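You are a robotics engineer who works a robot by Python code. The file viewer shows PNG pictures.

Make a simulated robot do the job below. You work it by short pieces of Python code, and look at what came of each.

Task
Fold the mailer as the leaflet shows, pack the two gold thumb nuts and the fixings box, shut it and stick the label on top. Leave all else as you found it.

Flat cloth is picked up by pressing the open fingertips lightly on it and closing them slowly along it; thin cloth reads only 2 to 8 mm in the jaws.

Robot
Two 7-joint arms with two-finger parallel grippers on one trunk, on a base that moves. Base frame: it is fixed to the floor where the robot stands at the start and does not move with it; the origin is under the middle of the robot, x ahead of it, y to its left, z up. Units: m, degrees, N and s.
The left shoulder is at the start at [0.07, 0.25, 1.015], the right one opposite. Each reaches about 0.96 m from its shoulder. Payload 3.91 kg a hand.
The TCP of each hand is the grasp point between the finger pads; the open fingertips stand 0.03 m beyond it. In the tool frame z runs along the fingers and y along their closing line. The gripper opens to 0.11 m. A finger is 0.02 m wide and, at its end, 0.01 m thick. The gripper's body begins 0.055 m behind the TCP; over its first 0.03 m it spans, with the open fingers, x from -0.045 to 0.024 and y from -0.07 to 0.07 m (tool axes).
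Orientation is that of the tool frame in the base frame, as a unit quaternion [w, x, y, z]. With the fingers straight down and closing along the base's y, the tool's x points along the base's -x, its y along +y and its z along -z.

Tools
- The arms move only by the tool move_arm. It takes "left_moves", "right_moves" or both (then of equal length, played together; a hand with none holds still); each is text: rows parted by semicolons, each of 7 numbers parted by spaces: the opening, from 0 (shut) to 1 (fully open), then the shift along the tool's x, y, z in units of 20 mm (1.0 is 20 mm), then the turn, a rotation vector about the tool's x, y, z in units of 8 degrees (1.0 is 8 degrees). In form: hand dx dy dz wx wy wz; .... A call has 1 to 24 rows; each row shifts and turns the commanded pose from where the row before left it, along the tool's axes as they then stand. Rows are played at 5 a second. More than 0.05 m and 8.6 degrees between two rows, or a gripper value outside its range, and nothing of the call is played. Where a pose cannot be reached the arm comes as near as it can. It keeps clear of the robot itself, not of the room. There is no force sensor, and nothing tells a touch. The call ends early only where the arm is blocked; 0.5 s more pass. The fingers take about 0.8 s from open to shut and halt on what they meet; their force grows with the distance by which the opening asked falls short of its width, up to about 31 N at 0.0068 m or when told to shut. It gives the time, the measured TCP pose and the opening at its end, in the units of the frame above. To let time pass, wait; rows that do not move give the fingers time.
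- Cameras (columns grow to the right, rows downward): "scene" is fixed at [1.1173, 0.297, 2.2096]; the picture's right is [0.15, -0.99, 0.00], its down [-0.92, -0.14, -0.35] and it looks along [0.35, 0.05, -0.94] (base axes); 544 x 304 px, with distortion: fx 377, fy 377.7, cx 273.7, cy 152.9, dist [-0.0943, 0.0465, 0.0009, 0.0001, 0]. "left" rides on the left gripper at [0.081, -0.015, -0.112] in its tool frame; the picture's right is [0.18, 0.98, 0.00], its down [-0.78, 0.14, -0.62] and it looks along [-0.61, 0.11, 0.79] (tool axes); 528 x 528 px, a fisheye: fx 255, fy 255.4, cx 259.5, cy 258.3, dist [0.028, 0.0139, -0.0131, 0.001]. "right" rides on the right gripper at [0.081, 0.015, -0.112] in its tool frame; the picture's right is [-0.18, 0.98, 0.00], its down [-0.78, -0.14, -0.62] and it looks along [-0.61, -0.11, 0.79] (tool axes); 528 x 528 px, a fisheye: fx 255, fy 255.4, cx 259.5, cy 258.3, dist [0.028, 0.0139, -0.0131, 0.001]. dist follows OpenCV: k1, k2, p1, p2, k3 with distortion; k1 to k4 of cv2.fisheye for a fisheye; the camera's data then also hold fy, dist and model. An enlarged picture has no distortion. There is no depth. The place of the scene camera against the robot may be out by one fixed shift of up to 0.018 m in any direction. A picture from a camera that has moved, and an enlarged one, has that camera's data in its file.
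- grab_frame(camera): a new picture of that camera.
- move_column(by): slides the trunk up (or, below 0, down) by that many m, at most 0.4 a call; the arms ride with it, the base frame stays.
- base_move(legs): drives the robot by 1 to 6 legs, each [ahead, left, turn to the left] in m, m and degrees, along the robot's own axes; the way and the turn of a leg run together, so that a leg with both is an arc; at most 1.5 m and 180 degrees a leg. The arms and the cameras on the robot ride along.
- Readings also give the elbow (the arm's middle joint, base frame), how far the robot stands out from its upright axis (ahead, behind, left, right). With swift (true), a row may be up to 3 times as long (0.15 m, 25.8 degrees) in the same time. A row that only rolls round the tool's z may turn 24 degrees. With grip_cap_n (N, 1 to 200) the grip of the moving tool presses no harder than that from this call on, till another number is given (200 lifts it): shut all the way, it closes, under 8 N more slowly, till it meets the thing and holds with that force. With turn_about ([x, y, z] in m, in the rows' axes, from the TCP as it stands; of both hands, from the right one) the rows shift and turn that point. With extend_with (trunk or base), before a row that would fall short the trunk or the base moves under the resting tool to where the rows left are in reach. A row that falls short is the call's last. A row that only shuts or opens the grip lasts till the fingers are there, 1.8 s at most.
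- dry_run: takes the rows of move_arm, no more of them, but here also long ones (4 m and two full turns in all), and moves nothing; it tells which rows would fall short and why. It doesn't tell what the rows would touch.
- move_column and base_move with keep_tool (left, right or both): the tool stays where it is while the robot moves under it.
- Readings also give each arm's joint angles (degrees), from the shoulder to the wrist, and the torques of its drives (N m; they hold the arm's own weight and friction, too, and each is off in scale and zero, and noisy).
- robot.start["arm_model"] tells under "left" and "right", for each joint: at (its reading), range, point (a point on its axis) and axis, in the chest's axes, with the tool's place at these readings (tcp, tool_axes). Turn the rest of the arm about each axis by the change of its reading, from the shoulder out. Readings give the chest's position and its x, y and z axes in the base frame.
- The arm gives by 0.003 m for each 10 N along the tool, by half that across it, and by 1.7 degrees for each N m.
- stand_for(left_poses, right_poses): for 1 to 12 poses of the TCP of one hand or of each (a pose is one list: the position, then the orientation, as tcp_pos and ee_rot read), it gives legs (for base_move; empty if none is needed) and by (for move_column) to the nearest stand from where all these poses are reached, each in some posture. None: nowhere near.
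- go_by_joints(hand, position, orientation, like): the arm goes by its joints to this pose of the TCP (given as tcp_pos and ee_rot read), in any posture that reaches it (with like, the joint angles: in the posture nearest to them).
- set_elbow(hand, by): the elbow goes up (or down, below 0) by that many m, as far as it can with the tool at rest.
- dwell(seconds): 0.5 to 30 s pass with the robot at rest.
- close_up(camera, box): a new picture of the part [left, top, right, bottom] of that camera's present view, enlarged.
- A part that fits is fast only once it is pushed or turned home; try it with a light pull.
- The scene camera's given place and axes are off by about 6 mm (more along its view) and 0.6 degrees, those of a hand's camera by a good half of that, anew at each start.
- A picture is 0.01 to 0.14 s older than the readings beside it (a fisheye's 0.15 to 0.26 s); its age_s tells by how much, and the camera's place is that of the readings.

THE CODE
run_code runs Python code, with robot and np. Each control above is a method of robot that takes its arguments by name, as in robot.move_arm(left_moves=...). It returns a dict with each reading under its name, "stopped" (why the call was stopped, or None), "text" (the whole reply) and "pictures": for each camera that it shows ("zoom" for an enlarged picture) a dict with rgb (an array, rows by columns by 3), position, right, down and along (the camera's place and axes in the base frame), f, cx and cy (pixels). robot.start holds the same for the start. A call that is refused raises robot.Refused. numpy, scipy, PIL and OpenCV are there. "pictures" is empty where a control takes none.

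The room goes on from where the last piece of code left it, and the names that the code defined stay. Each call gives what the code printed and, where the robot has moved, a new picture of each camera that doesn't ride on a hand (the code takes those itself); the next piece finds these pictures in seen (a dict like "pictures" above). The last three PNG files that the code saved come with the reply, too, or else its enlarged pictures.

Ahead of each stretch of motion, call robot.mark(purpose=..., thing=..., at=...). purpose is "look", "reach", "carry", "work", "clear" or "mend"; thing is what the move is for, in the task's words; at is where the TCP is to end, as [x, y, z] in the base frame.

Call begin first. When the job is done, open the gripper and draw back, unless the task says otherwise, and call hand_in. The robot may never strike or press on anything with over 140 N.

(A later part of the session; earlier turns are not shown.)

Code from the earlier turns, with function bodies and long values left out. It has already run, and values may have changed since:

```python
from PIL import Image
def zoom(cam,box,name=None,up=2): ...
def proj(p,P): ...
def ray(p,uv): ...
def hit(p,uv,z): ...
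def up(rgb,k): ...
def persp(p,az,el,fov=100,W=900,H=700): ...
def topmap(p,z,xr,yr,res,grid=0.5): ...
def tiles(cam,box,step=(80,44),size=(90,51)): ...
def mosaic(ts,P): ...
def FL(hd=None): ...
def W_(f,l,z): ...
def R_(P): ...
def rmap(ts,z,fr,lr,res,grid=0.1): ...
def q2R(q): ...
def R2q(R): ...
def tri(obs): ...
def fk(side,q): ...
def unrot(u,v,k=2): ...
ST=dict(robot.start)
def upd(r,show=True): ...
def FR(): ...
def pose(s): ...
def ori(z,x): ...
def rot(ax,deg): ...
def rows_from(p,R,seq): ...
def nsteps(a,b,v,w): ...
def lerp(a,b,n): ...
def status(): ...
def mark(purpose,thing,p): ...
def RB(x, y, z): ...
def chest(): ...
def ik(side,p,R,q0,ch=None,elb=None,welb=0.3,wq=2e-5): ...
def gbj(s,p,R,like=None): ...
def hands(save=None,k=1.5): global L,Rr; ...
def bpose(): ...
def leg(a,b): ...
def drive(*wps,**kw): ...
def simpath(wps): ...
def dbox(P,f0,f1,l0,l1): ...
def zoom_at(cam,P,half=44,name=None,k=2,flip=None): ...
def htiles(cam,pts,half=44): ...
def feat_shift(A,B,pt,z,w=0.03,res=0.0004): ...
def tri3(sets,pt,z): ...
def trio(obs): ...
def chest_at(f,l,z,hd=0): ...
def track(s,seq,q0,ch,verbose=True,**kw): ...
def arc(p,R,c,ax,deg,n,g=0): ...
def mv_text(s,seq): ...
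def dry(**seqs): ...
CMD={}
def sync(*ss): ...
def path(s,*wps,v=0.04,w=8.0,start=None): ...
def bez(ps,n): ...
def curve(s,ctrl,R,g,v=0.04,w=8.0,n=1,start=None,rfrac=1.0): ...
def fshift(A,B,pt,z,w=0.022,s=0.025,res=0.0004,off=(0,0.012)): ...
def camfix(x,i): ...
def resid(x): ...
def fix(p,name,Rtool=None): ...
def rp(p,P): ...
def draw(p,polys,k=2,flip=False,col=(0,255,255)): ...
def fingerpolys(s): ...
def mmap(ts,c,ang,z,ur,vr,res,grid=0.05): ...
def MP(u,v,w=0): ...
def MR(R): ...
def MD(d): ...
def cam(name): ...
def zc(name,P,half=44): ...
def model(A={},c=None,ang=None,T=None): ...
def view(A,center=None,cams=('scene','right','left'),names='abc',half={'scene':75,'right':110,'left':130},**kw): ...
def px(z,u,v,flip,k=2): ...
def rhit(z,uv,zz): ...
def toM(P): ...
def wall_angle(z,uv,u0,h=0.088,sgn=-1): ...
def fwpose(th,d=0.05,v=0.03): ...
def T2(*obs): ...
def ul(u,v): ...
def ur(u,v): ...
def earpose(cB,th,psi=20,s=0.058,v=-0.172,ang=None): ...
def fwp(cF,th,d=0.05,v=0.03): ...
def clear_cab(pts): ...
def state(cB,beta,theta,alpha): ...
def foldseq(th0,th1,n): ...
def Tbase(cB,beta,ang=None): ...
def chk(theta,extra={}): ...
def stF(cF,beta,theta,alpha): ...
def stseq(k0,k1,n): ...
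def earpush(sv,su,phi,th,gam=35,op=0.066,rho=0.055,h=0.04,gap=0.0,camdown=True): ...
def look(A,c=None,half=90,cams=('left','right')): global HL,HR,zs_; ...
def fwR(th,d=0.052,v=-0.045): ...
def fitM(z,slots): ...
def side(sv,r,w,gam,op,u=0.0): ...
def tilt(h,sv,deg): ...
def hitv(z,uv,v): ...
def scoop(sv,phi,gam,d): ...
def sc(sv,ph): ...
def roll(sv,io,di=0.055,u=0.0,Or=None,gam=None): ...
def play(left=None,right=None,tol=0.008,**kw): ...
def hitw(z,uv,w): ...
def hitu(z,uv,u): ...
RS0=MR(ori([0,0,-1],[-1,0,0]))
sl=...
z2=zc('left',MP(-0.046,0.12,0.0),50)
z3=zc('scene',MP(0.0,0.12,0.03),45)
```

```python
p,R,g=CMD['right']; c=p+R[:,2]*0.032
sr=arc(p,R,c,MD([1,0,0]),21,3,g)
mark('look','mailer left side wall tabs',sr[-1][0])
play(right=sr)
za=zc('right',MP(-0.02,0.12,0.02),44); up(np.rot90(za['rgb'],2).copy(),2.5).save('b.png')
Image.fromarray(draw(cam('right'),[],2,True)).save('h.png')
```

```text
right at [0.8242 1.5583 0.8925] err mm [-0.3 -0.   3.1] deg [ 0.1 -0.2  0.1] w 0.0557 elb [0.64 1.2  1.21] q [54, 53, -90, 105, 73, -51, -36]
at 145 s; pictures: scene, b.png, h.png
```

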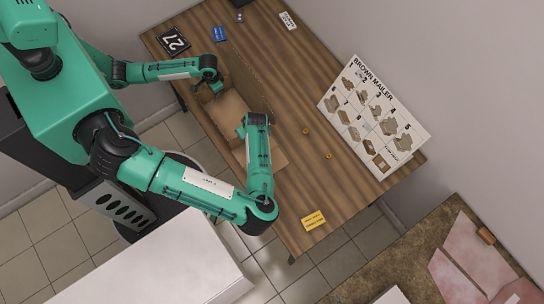

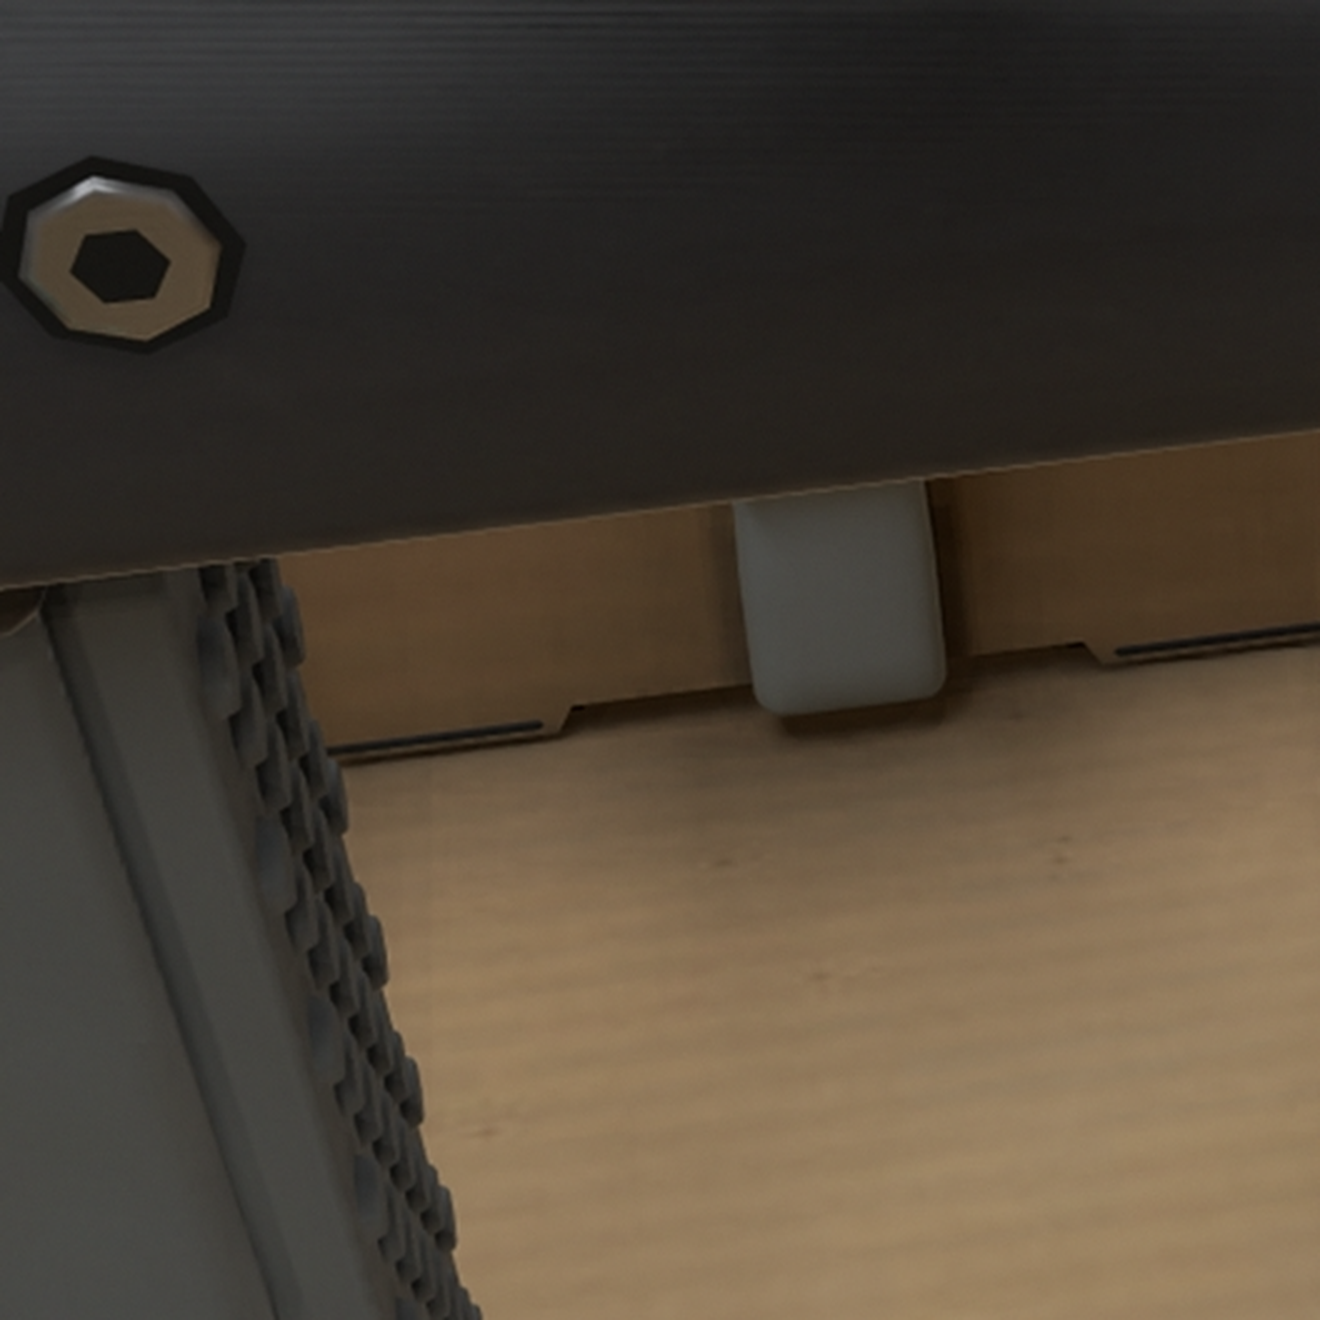

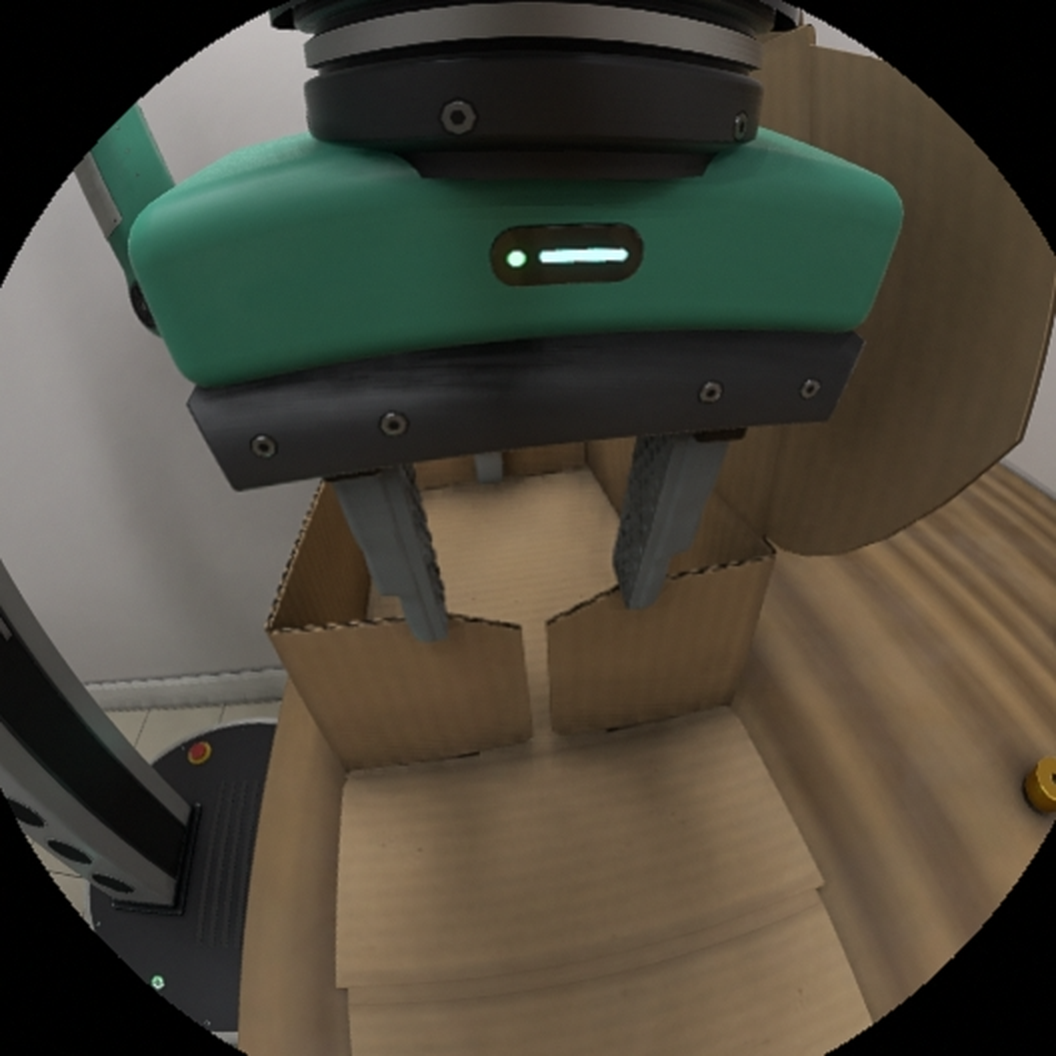

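```python
def home(sv,w,op=0.0125,tl=2.5,tipv=0.127,u=0):
    t=np.radians(tl); R=MR(ori([0,sv*np.sin(t),-np.cos(t)],[-1,0,0]))
    return MP(u,sv*(tipv-0.029*np.sin(t)+op/2),w),R,op/0.11
h=home(1,0.029)
sl=[(0.5*(CMD['left'][0]+h[0]),h[1],0.02/0.11),(h[0],h[1],0.016/0.11),h,home(1,0.027),home(1,0.0245),home(1,0.0245)]
mark('work','mailer left side wall (press the tabs home)',sl[-1][0])
play(left=sl,tol=0.015)
print(toM(pose('left')[0]),ST['left_joint torques'])
def tabview():
    za=zc('right',MP(0.0,0.12,0.0),44); up(np.rot90(za['rgb'],2).copy()[130:400],3).save('b.png')
    z2=zc('left',MP(-0.046,0.12,0.0),50); Image.fromarray(draw(z2,[],1.5,True)).save('c.png')
tabview()
```

```text
left at [0.8261 1.8284 0.8151] err mm [ 1.6 -1.4  8.1] deg [-0.5 -0.1 -0.2] w 0.013 elb [0.51 2.02 0.98] q [14, 4, -35, 87, 10, -98, 32]
[0.00157736 0.13062441 0.0326    ] [8.24, 1.49, 2.94, 1.13, -1.04, 0.27, 0.46]
at 147 s; pictures: scene, b.png, c.png
```

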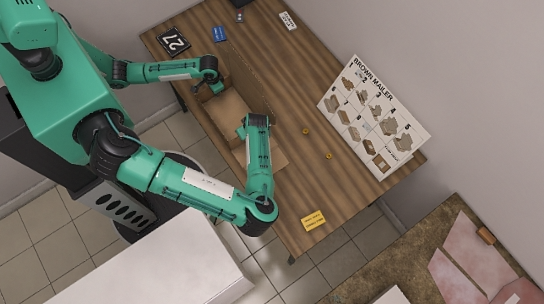

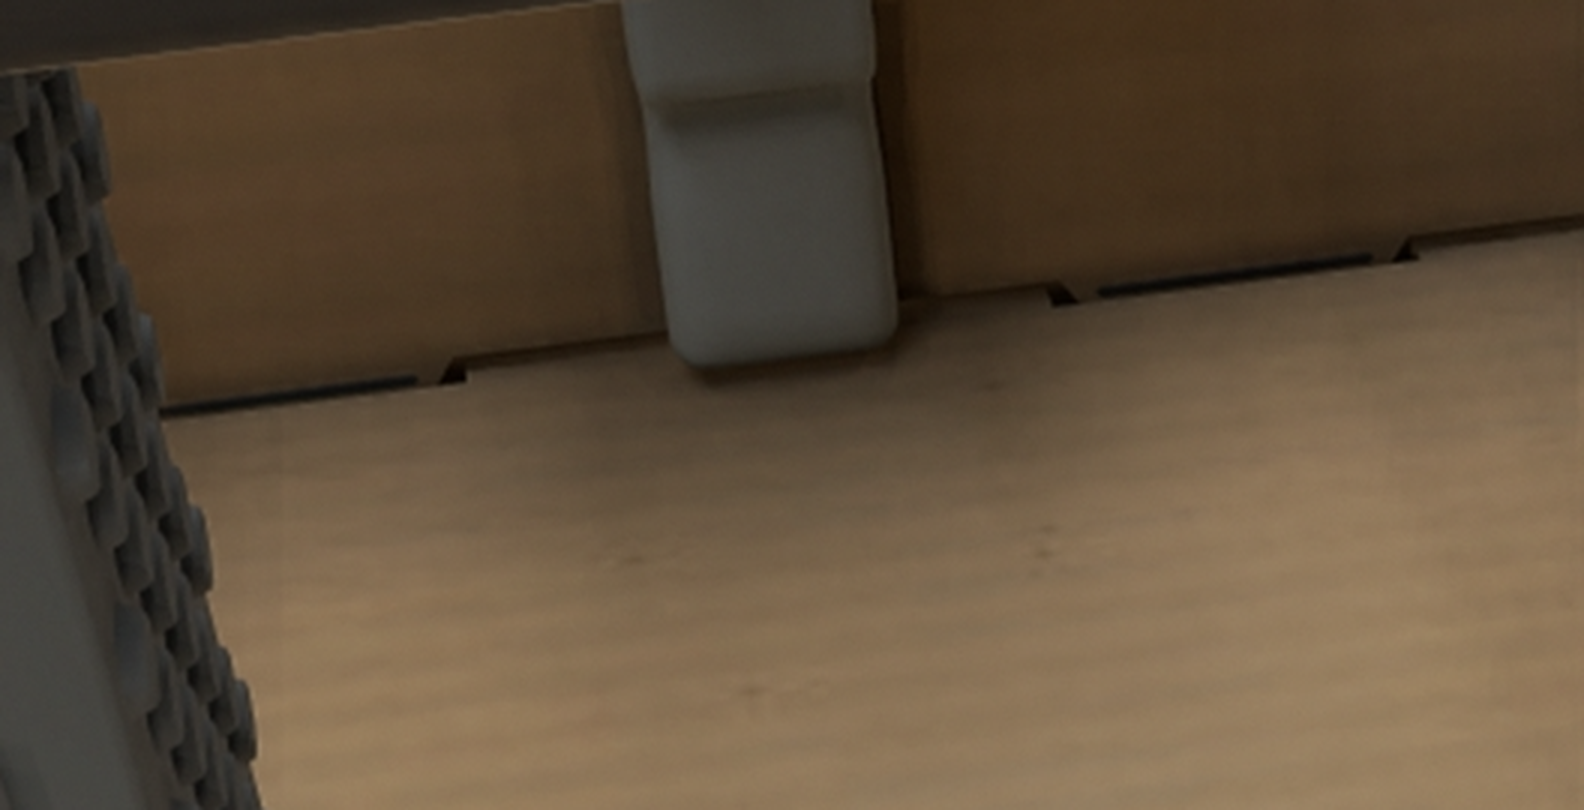

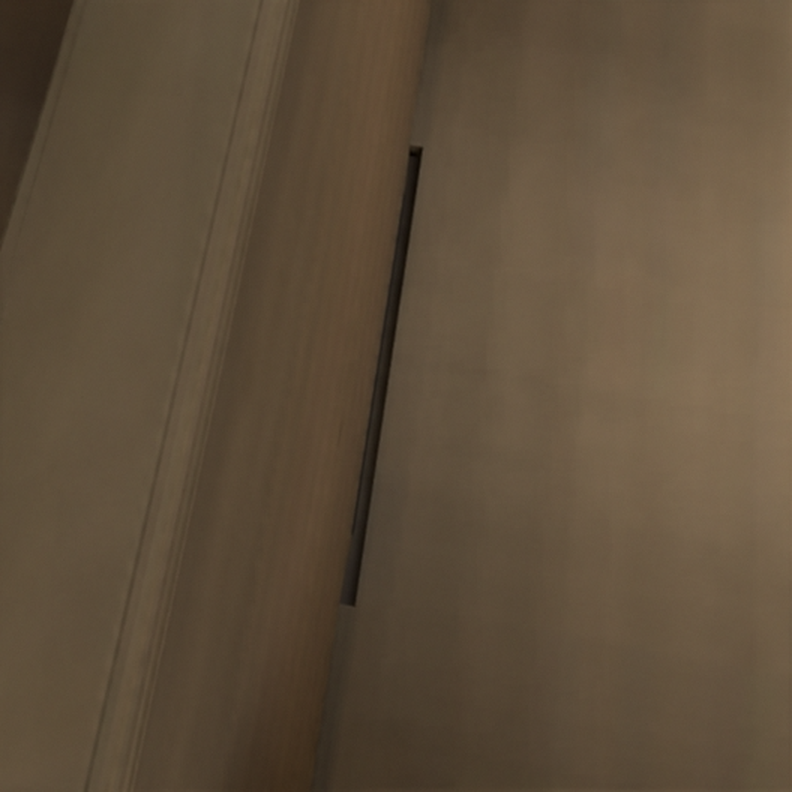

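```python
play(left=[home(1,0.0215),home(1,0.0215),home(1,0.0215)],tol=0.016)
print(toM(pose('left')[0]),ST['left_joint torques'])
za=zc('right',MP(0.0,0.12,0.0),44); up(np.rot90(za['rgb'],2).copy()[130:400],3).save('a.png')
play(left=[(MP(0,0.131,0.03),RS0,0.024/0.11),(MP(0,0.1295,0.045),RS0,0.03/0.11)],tol=0.015)
tabview()
```

```text
left at [0.8263 1.8292 0.8142] err mm [ 1.8 -0.6 10.2] deg [-0.4  0.  -0.2] w 0.0129 elb [0.51 2.02 0.98] q [14, 4, -35, 87, 10, -97, 33]
[0.00177588 0.13140581 0.0317    ] [7.51, 2.26, 2.53, 0.45, -1.03, 0.47, 0.38]
  left at [0.8255 1.8283 0.8281] err mm [1.  1.  0.6] deg [ 0.1 -0.2 -0.3] w 0.0297 elb [0.51 2.02 0.98] q [14, 4, -34, 90, 11, -99, 32]
at 148 s; pictures: scene, a.png, b.png, c.png
```

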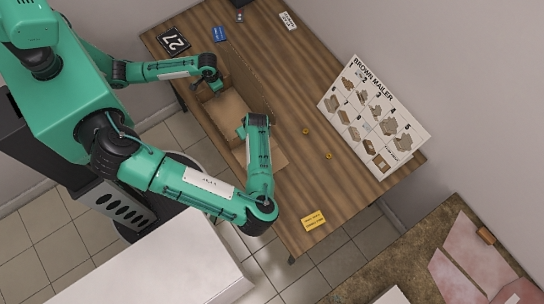

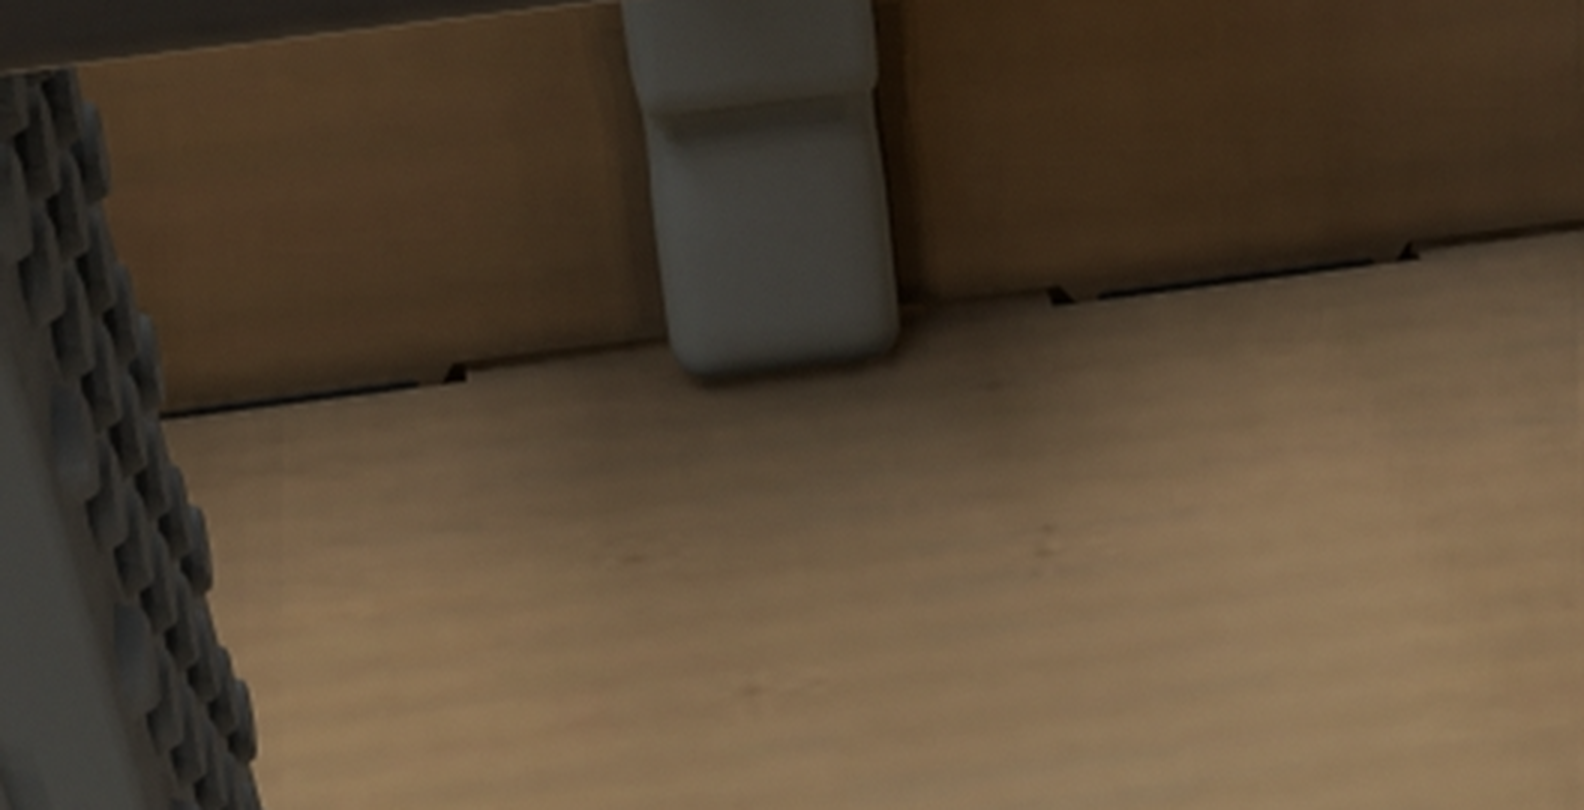

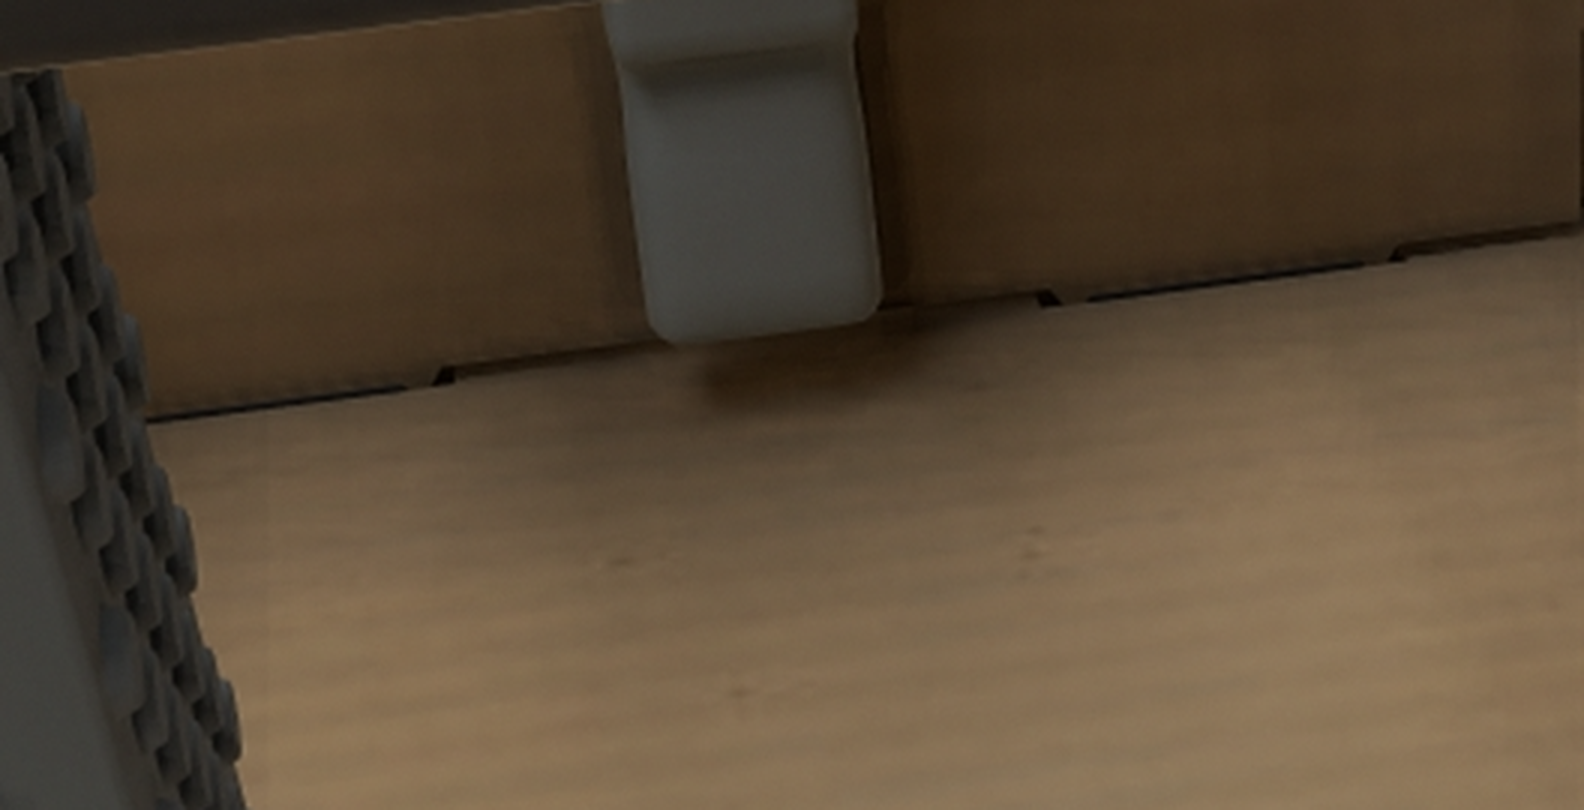

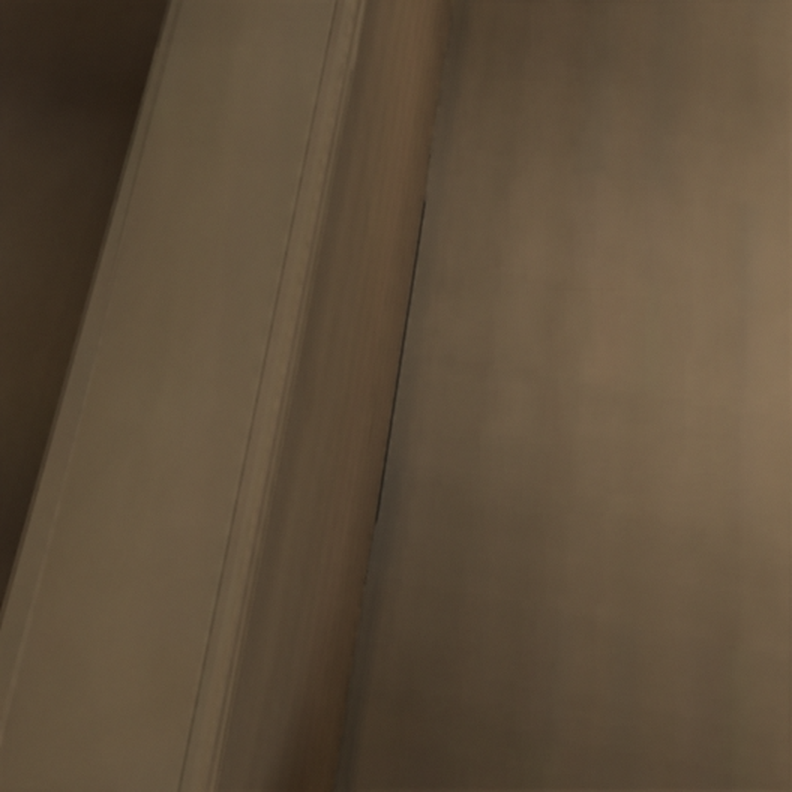

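```python
HOLD=(MP(0,0.1298,0.045),RS0,0.0088/0.11)
pS,RS,_=side(-1,0.20,0.010,52,0)
p,R,g=CMD['right']
s2=path('right',(p-R[:,2]*0.03,R,g),v=0.015)
s2+=curve('right',[MP(-0.03,-0.24,0.16),MP(-0.01,-0.35,0.13),pS+[0,0,0.035]],RS,0,start=s2[-1],v=0.03)+lerp((pS+[0,0,0.035],RS,0),(pS,RS,0),2)
def tilt(h,sv,deg,vp=0.1345):
    c=MP(0,-sv*vp,-0.0015); Rm=rot(MD([1,0,0]),sv*deg); return (c+Rm@(h[0]-c),Rm@h[1],h[2])
sl=[(HOLD[0],RS0,0.02/0.11),(HOLD[0],RS0,0.013/0.11)]+[HOLD]*(len(s2)-8)+[tilt(HOLD,-1,d) for d in np.linspace(0,6,7)[1:]]
o=track('right',s2+[sc(-1,p) for p in (30,60,87)]+[roll(-1,i) for i in(45,90,135,180)],ST['right_joint angles'],chest()); print('cab',min(clear_cab(x[2]) for x in o),'err',max(x[1] for x in o))
mark('reach','mailer right side wall',pS)
play(left=sl,right=s2)
look(None)
zr_=zc('right',MP(0,-0.30,0.02),110); Image.fromarray(draw(zr_,fingerpolys('right'),2,True)).save('b.png')
```

```text
0 [ 54.  54. -89. 106.  74. -52. -37.] e 0.000 elb [0.63 1.2  1.22]
3 [ 54.  60. -87. 108.  83. -52. -31.] e 0.000 elb [0.6  1.17 1.24]
6 [ 51.  67. -85. 104.  96. -51. -25.] e 0.000 elb [0.57 1.14 1.26]
9 [ 48.  70. -84.  97. 109. -50. -21.] e 0.000 elb [0.55 1.13 1.26]
12 [ 44.  69. -83.  85. 122. -49. -15.] e 0.000 elb [0.55 1.14 1.25]
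15 [ 40.  63. -83.  76. 127. -48. -17.] e 0.000 elb [0.56 1.16 1.21]
18 [ 51.  63. -86. 103. 112. -39.  17.] e 0.000 elb [0.59 1.16 1.24]
21 [ 58.  43. -98. 101.  63. -60.  67.] e 0.000 elb [0.68 1.25 1.2 ]
22 [  59.   41. -100.   99.   59.  -65.   70.] e 0.000 elb [0.69 1.26 1.2 ]
cab 0.22337823032204732 err 7.751385390701612e-06
  left at [0.8252 1.832  0.8289] err mm [ 0.7 -0.5  1.2] deg [ 0.3 -0.3 -0.1] w 0.0093 elb [0.5  2.03 0.98] q [12, 5, -31, 92, 16, -96, 30]
  right at [0.8237 1.3464 0.8152] err mm [-0.8 -0.5 -0.2] deg [-0.1 -0.   0.3] w 0.0 elb [0.56 1.16 1.22] q [40, 64, -83, 77, 127, -47, -17]
at 152 s; pictures: scene, a.png, h.png, b.png
```

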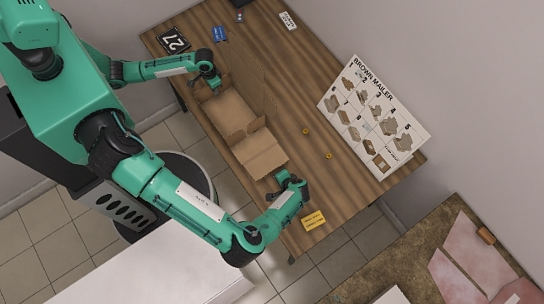

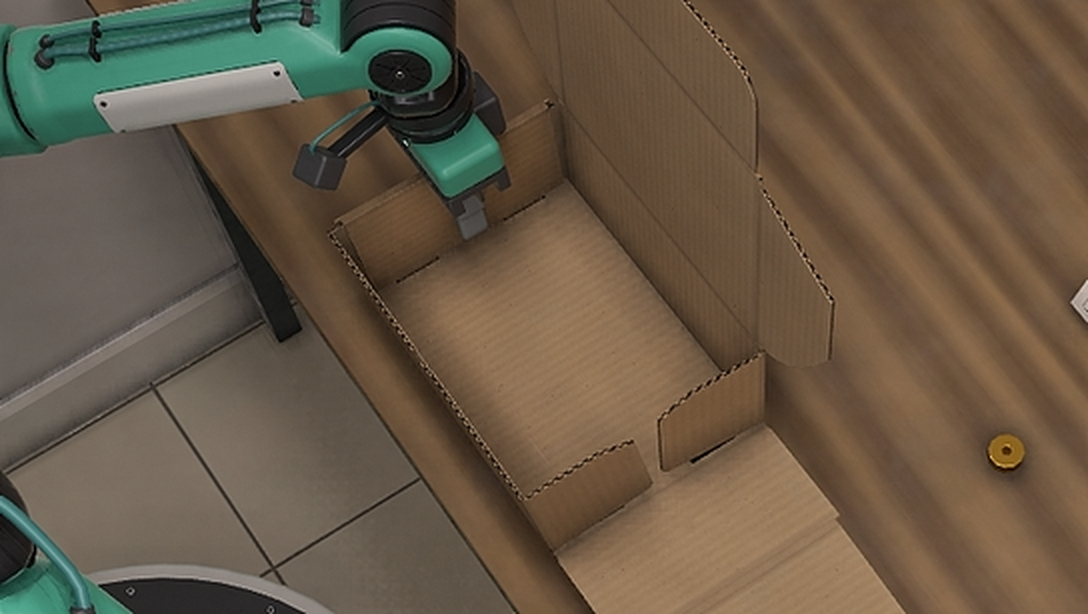

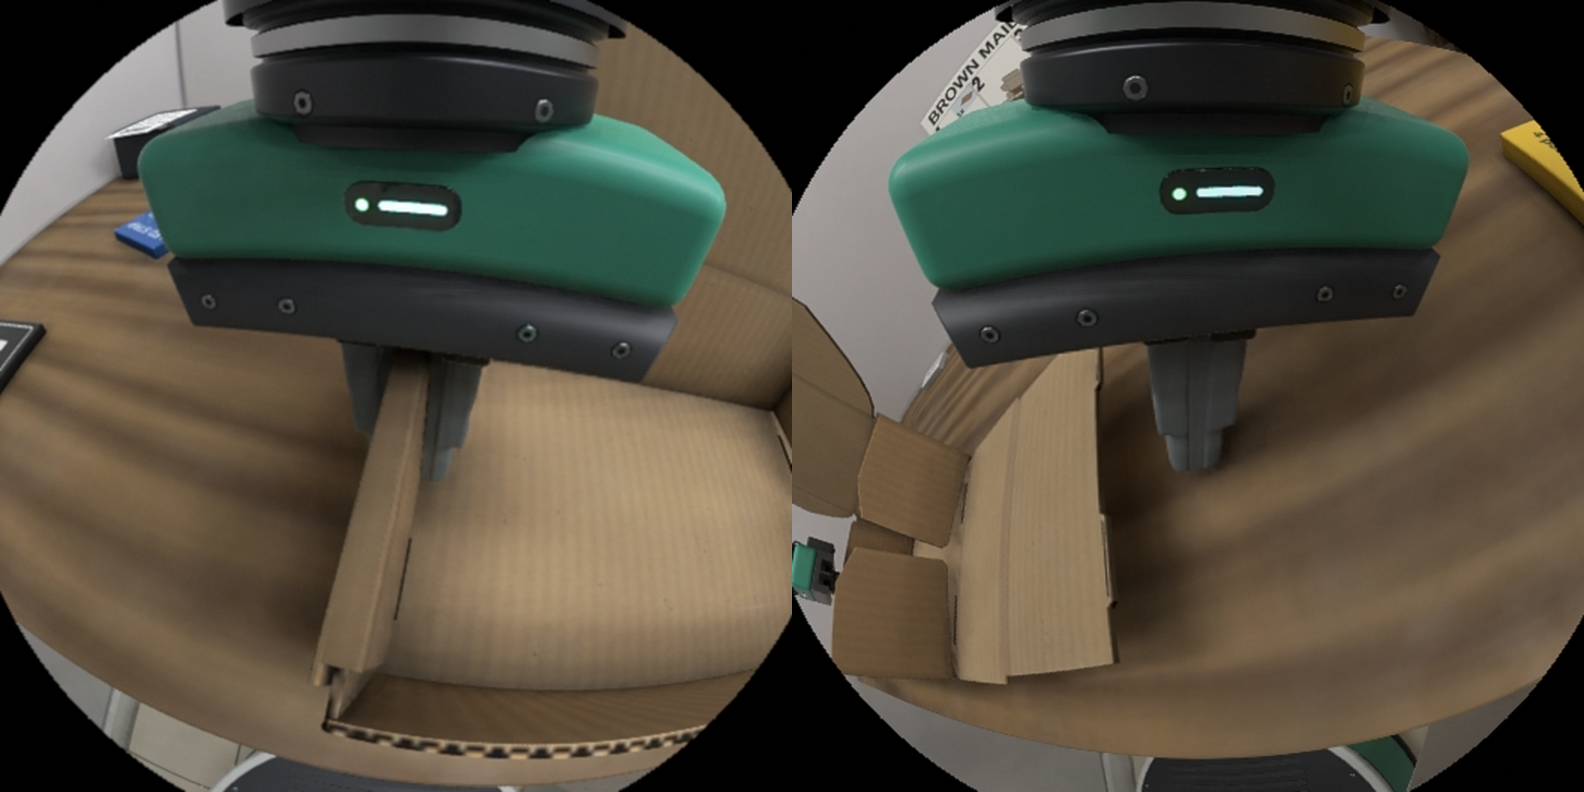

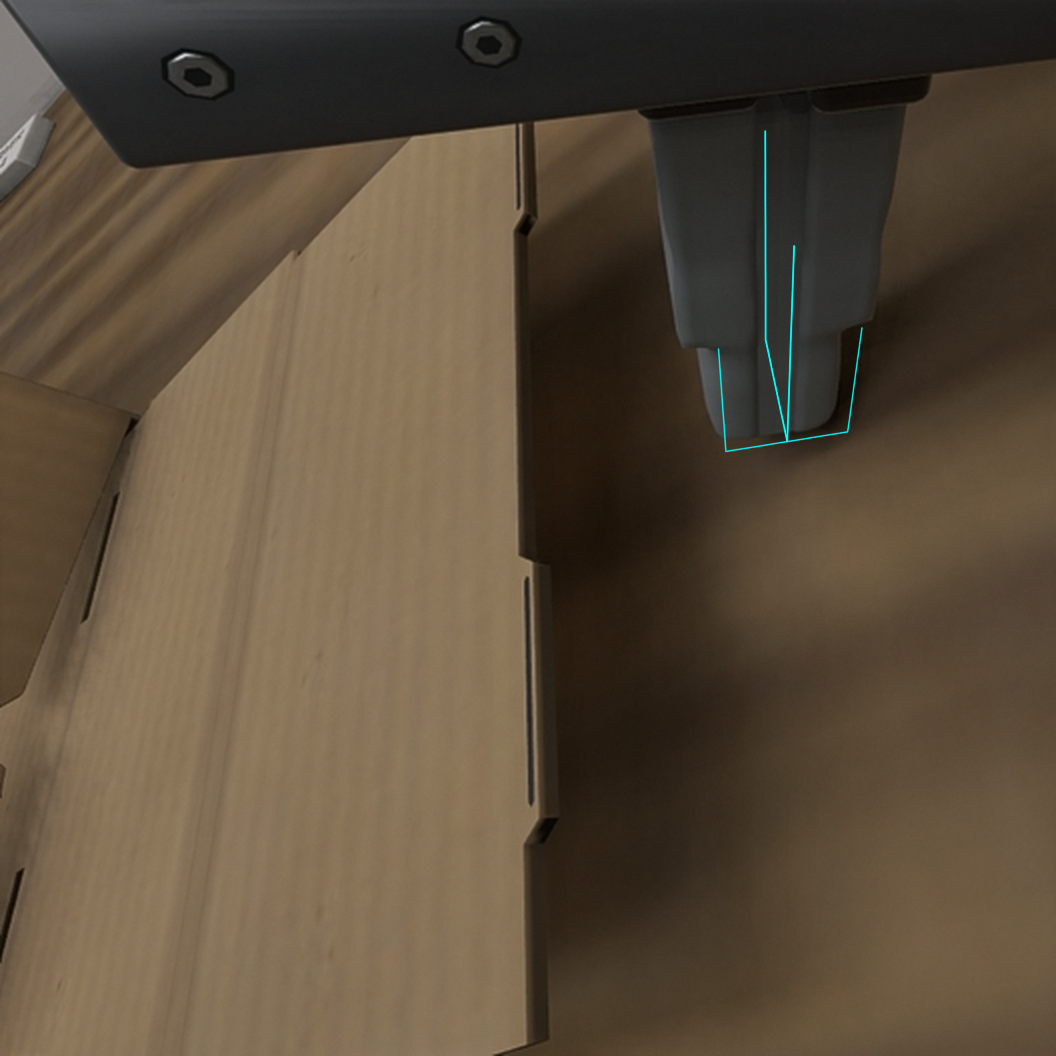

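```python
e=hitv(zr_,px(zr_,520,450,True),-0.3095); print(e)
P,er=T2((zr_,px(zr_,527,1044,True)),(HR,ur(1113,662))) if False else (None,None)
ph0=np.degrees(np.arcsin(e[2]/0.181)); print(ph0)
if 0.028<e[2]<0.05:
    sr=path('right',sc(-1,10.5),v=0.015)+[sc(-1,p) for p in(14,19,25,32,39,46,53,60,67,74,81,87)]
    n0=len(sr)-12
    sl=[CMD['left']]*n0+[tilt(HOLD,-1,d) for d in(5,3,1.5,0)]+[home(1,0.040,tipv=0.126),home(1,0.033,tipv=0.126),home(1,0.027,tipv=0.1265)]
    sr+=[roll(-1,i) for i in(8,18,28,38,48,58,68,76)]
    mark('work','mailer right side wall',sr[-1][0])
    play(left=sl,right=sr,tol=0.009)
    look({'F':85,'B':85,'Br':91,'Fr':91,'Sr':90,'Ir':76,'Sl':90,'Il':180,'Fl':90,'Bl':90},c=MP(0,-0.03,0.06),half=65)
```

```text
[-0.01237023 -0.3095      0.04379092]
14.000996309643522
  left at [0.8241 1.8299 0.8151] err mm [-0.4  0.7  5.6] deg [-0.   0.1 -0. ] w 0.0128 elb [0.51 2.02 0.98] q [14, 4, -35, 87, 9, -98, 33]
  right at [0.822  1.5737 0.9005] err mm [-2.5  0.1  0.1] deg [0.3 0.  0.2] w 0.0803 elb [0.66 1.2  1.24] q [60, 52, -98, 105, 78, -44, 53]
at 157 s; pictures: scene, a.png, h.png
```

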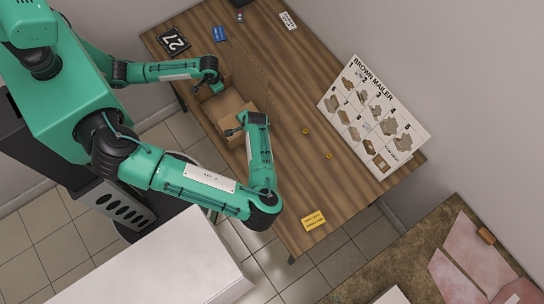

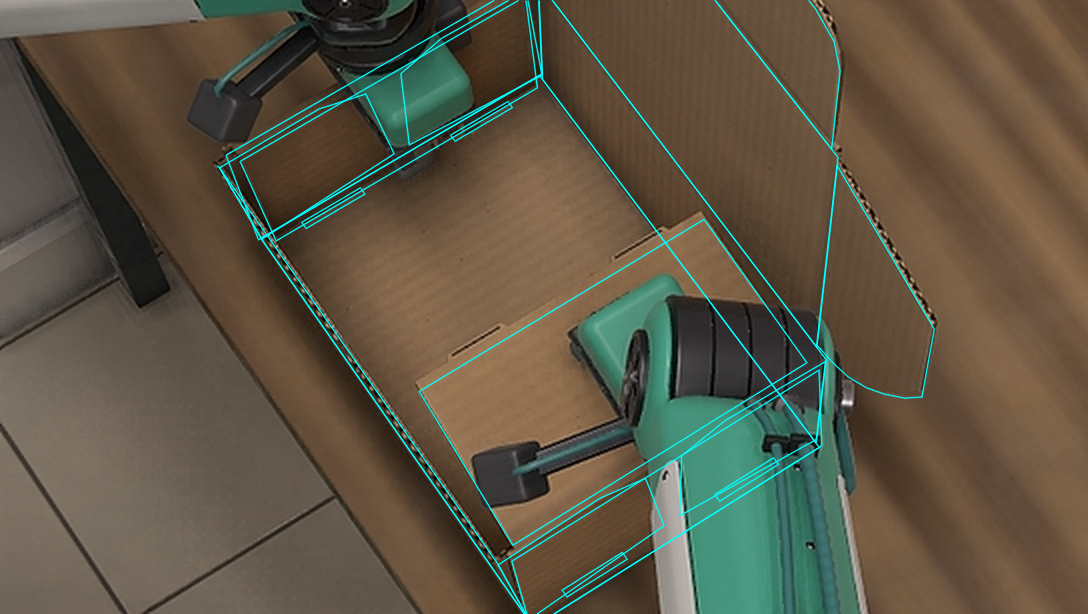

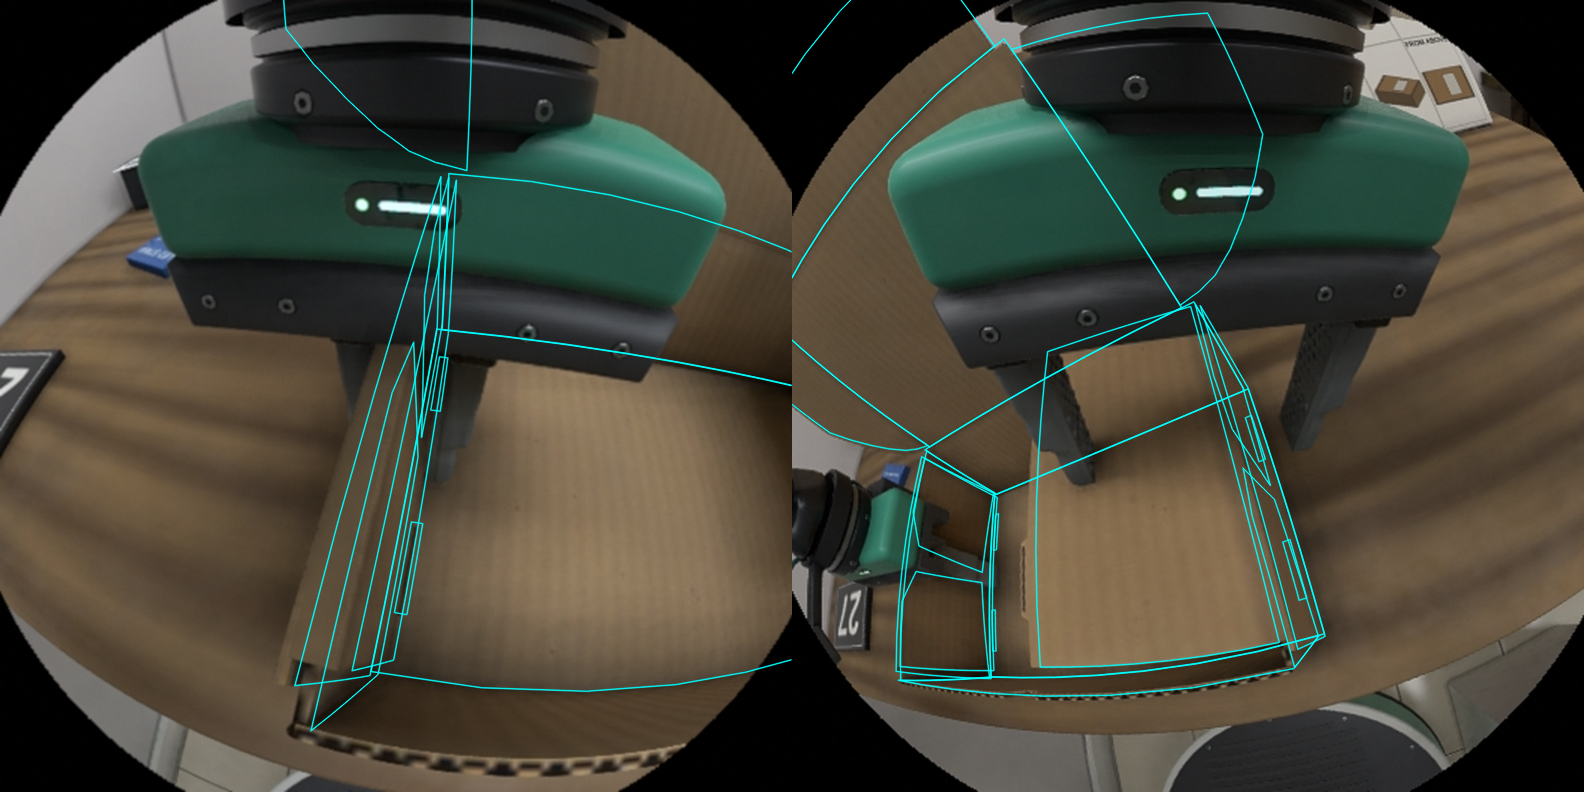

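```python
mark('work','mailer right side wall',home(-1,0.032)[0])
ok=play(right=[roll(-1,i) for i in(85,94,103,112)],tol=0.005) and play(right=[roll(-1,i) for i in(121,130,139)],tol=0.005) and play(right=[roll(-1,i) for i in(148,156,163)],tol=0.005)
look({'F':85,'B':85,'Br':91,'Fr':91,'Sr':90,'Ir':163,'Sl':90,'Il':180,'Fl':90,'Bl':90},c=MP(0,-0.03,0.06),half=65)
```

```text
right at [0.8217 1.5845 0.8779] err mm [-2.8 -0.5  2.2] deg [ 0.2  0.1 -0. ] w 0.0628 elb [0.68 1.23 1.22] q [62, 46, -101, 104, 67, -52, 65]
  right at [0.8211 1.5819 0.8601] err mm [-3.4  0.   1.9] deg [ 0.2 -0.1  0.1] w 0.0465 elb [0.69 1.25 1.22] q [62, 43, -103, 102, 63, -58, 70]
  right at [0.8236 1.5747 0.8478] err mm [-0.9  0.1  0.2] deg [ 0.1 -0.1  0.5] w 0.0265 elb [0.7  1.26 1.21] q [62, 41, -104, 101, 61, -61, 71]
at 161 s; pictures: scene, a.png, h.png
```

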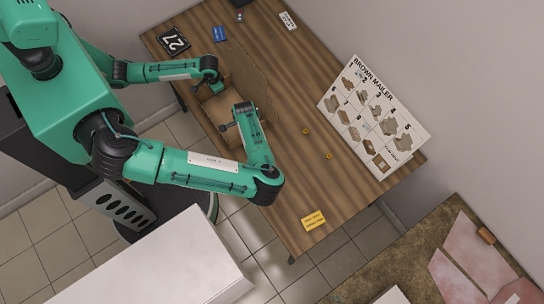

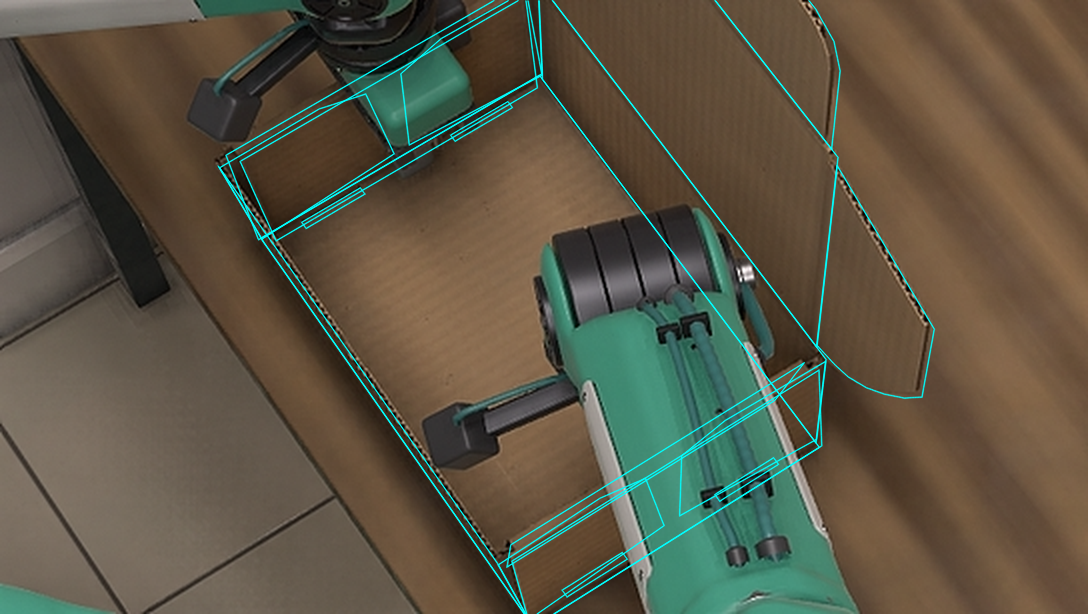

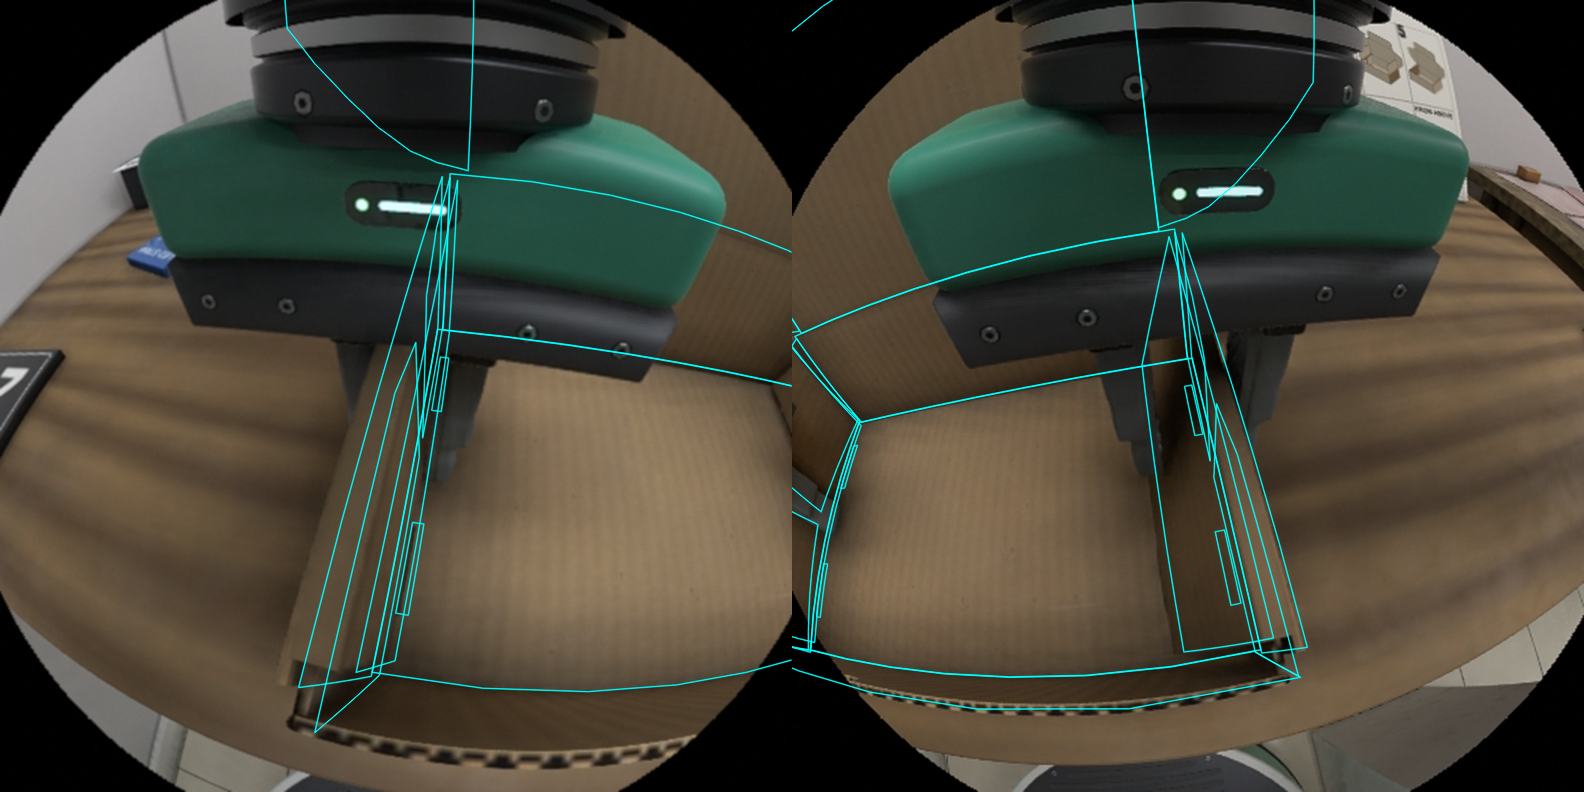

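```python
tv=0.1255
sr=[home(-1,0.058,op=0.021,tl=0,tipv=0.1145),home(-1,0.050,op=0.017,tl=1.5,tipv=0.120),home(-1,0.042,op=0.0125,tipv=tv),home(-1,0.035,tipv=tv),home(-1,0.029,tipv=tv),home(-1,0.0245,tipv=tv),home(-1,0.0245,tipv=tv)]
play(right=sr,tol=0.015)
print(toM(pose('right')[0]),toM(pose('left')[0]))
za=zc('left',MP(-0.02,-0.125,0.0),44); up(np.rot90(za['rgb'],2).copy(),2).save('b.png')
z2=zc('right',MP(-0.046,-0.12,0.0),50); Image.fromarray(draw(z2,[],1.5,True)).save('c.png')
hands('h.png')
```

```text
right at [0.8252 1.5731 0.8163] err mm [0.7 5.8 9.3] deg [1.6 0.1 0.1] w 0.0156 elb [0.71 1.28 1.2 ] q [60, 38, -106, 96, 59, -61, 72]
[ 0.00065916 -0.12469605  0.0338    ] [-5.19097555e-06  1.32152658e-01  3.24000000e-02]
at 163 s; pictures: scene, b.png, c.png, h.png
```

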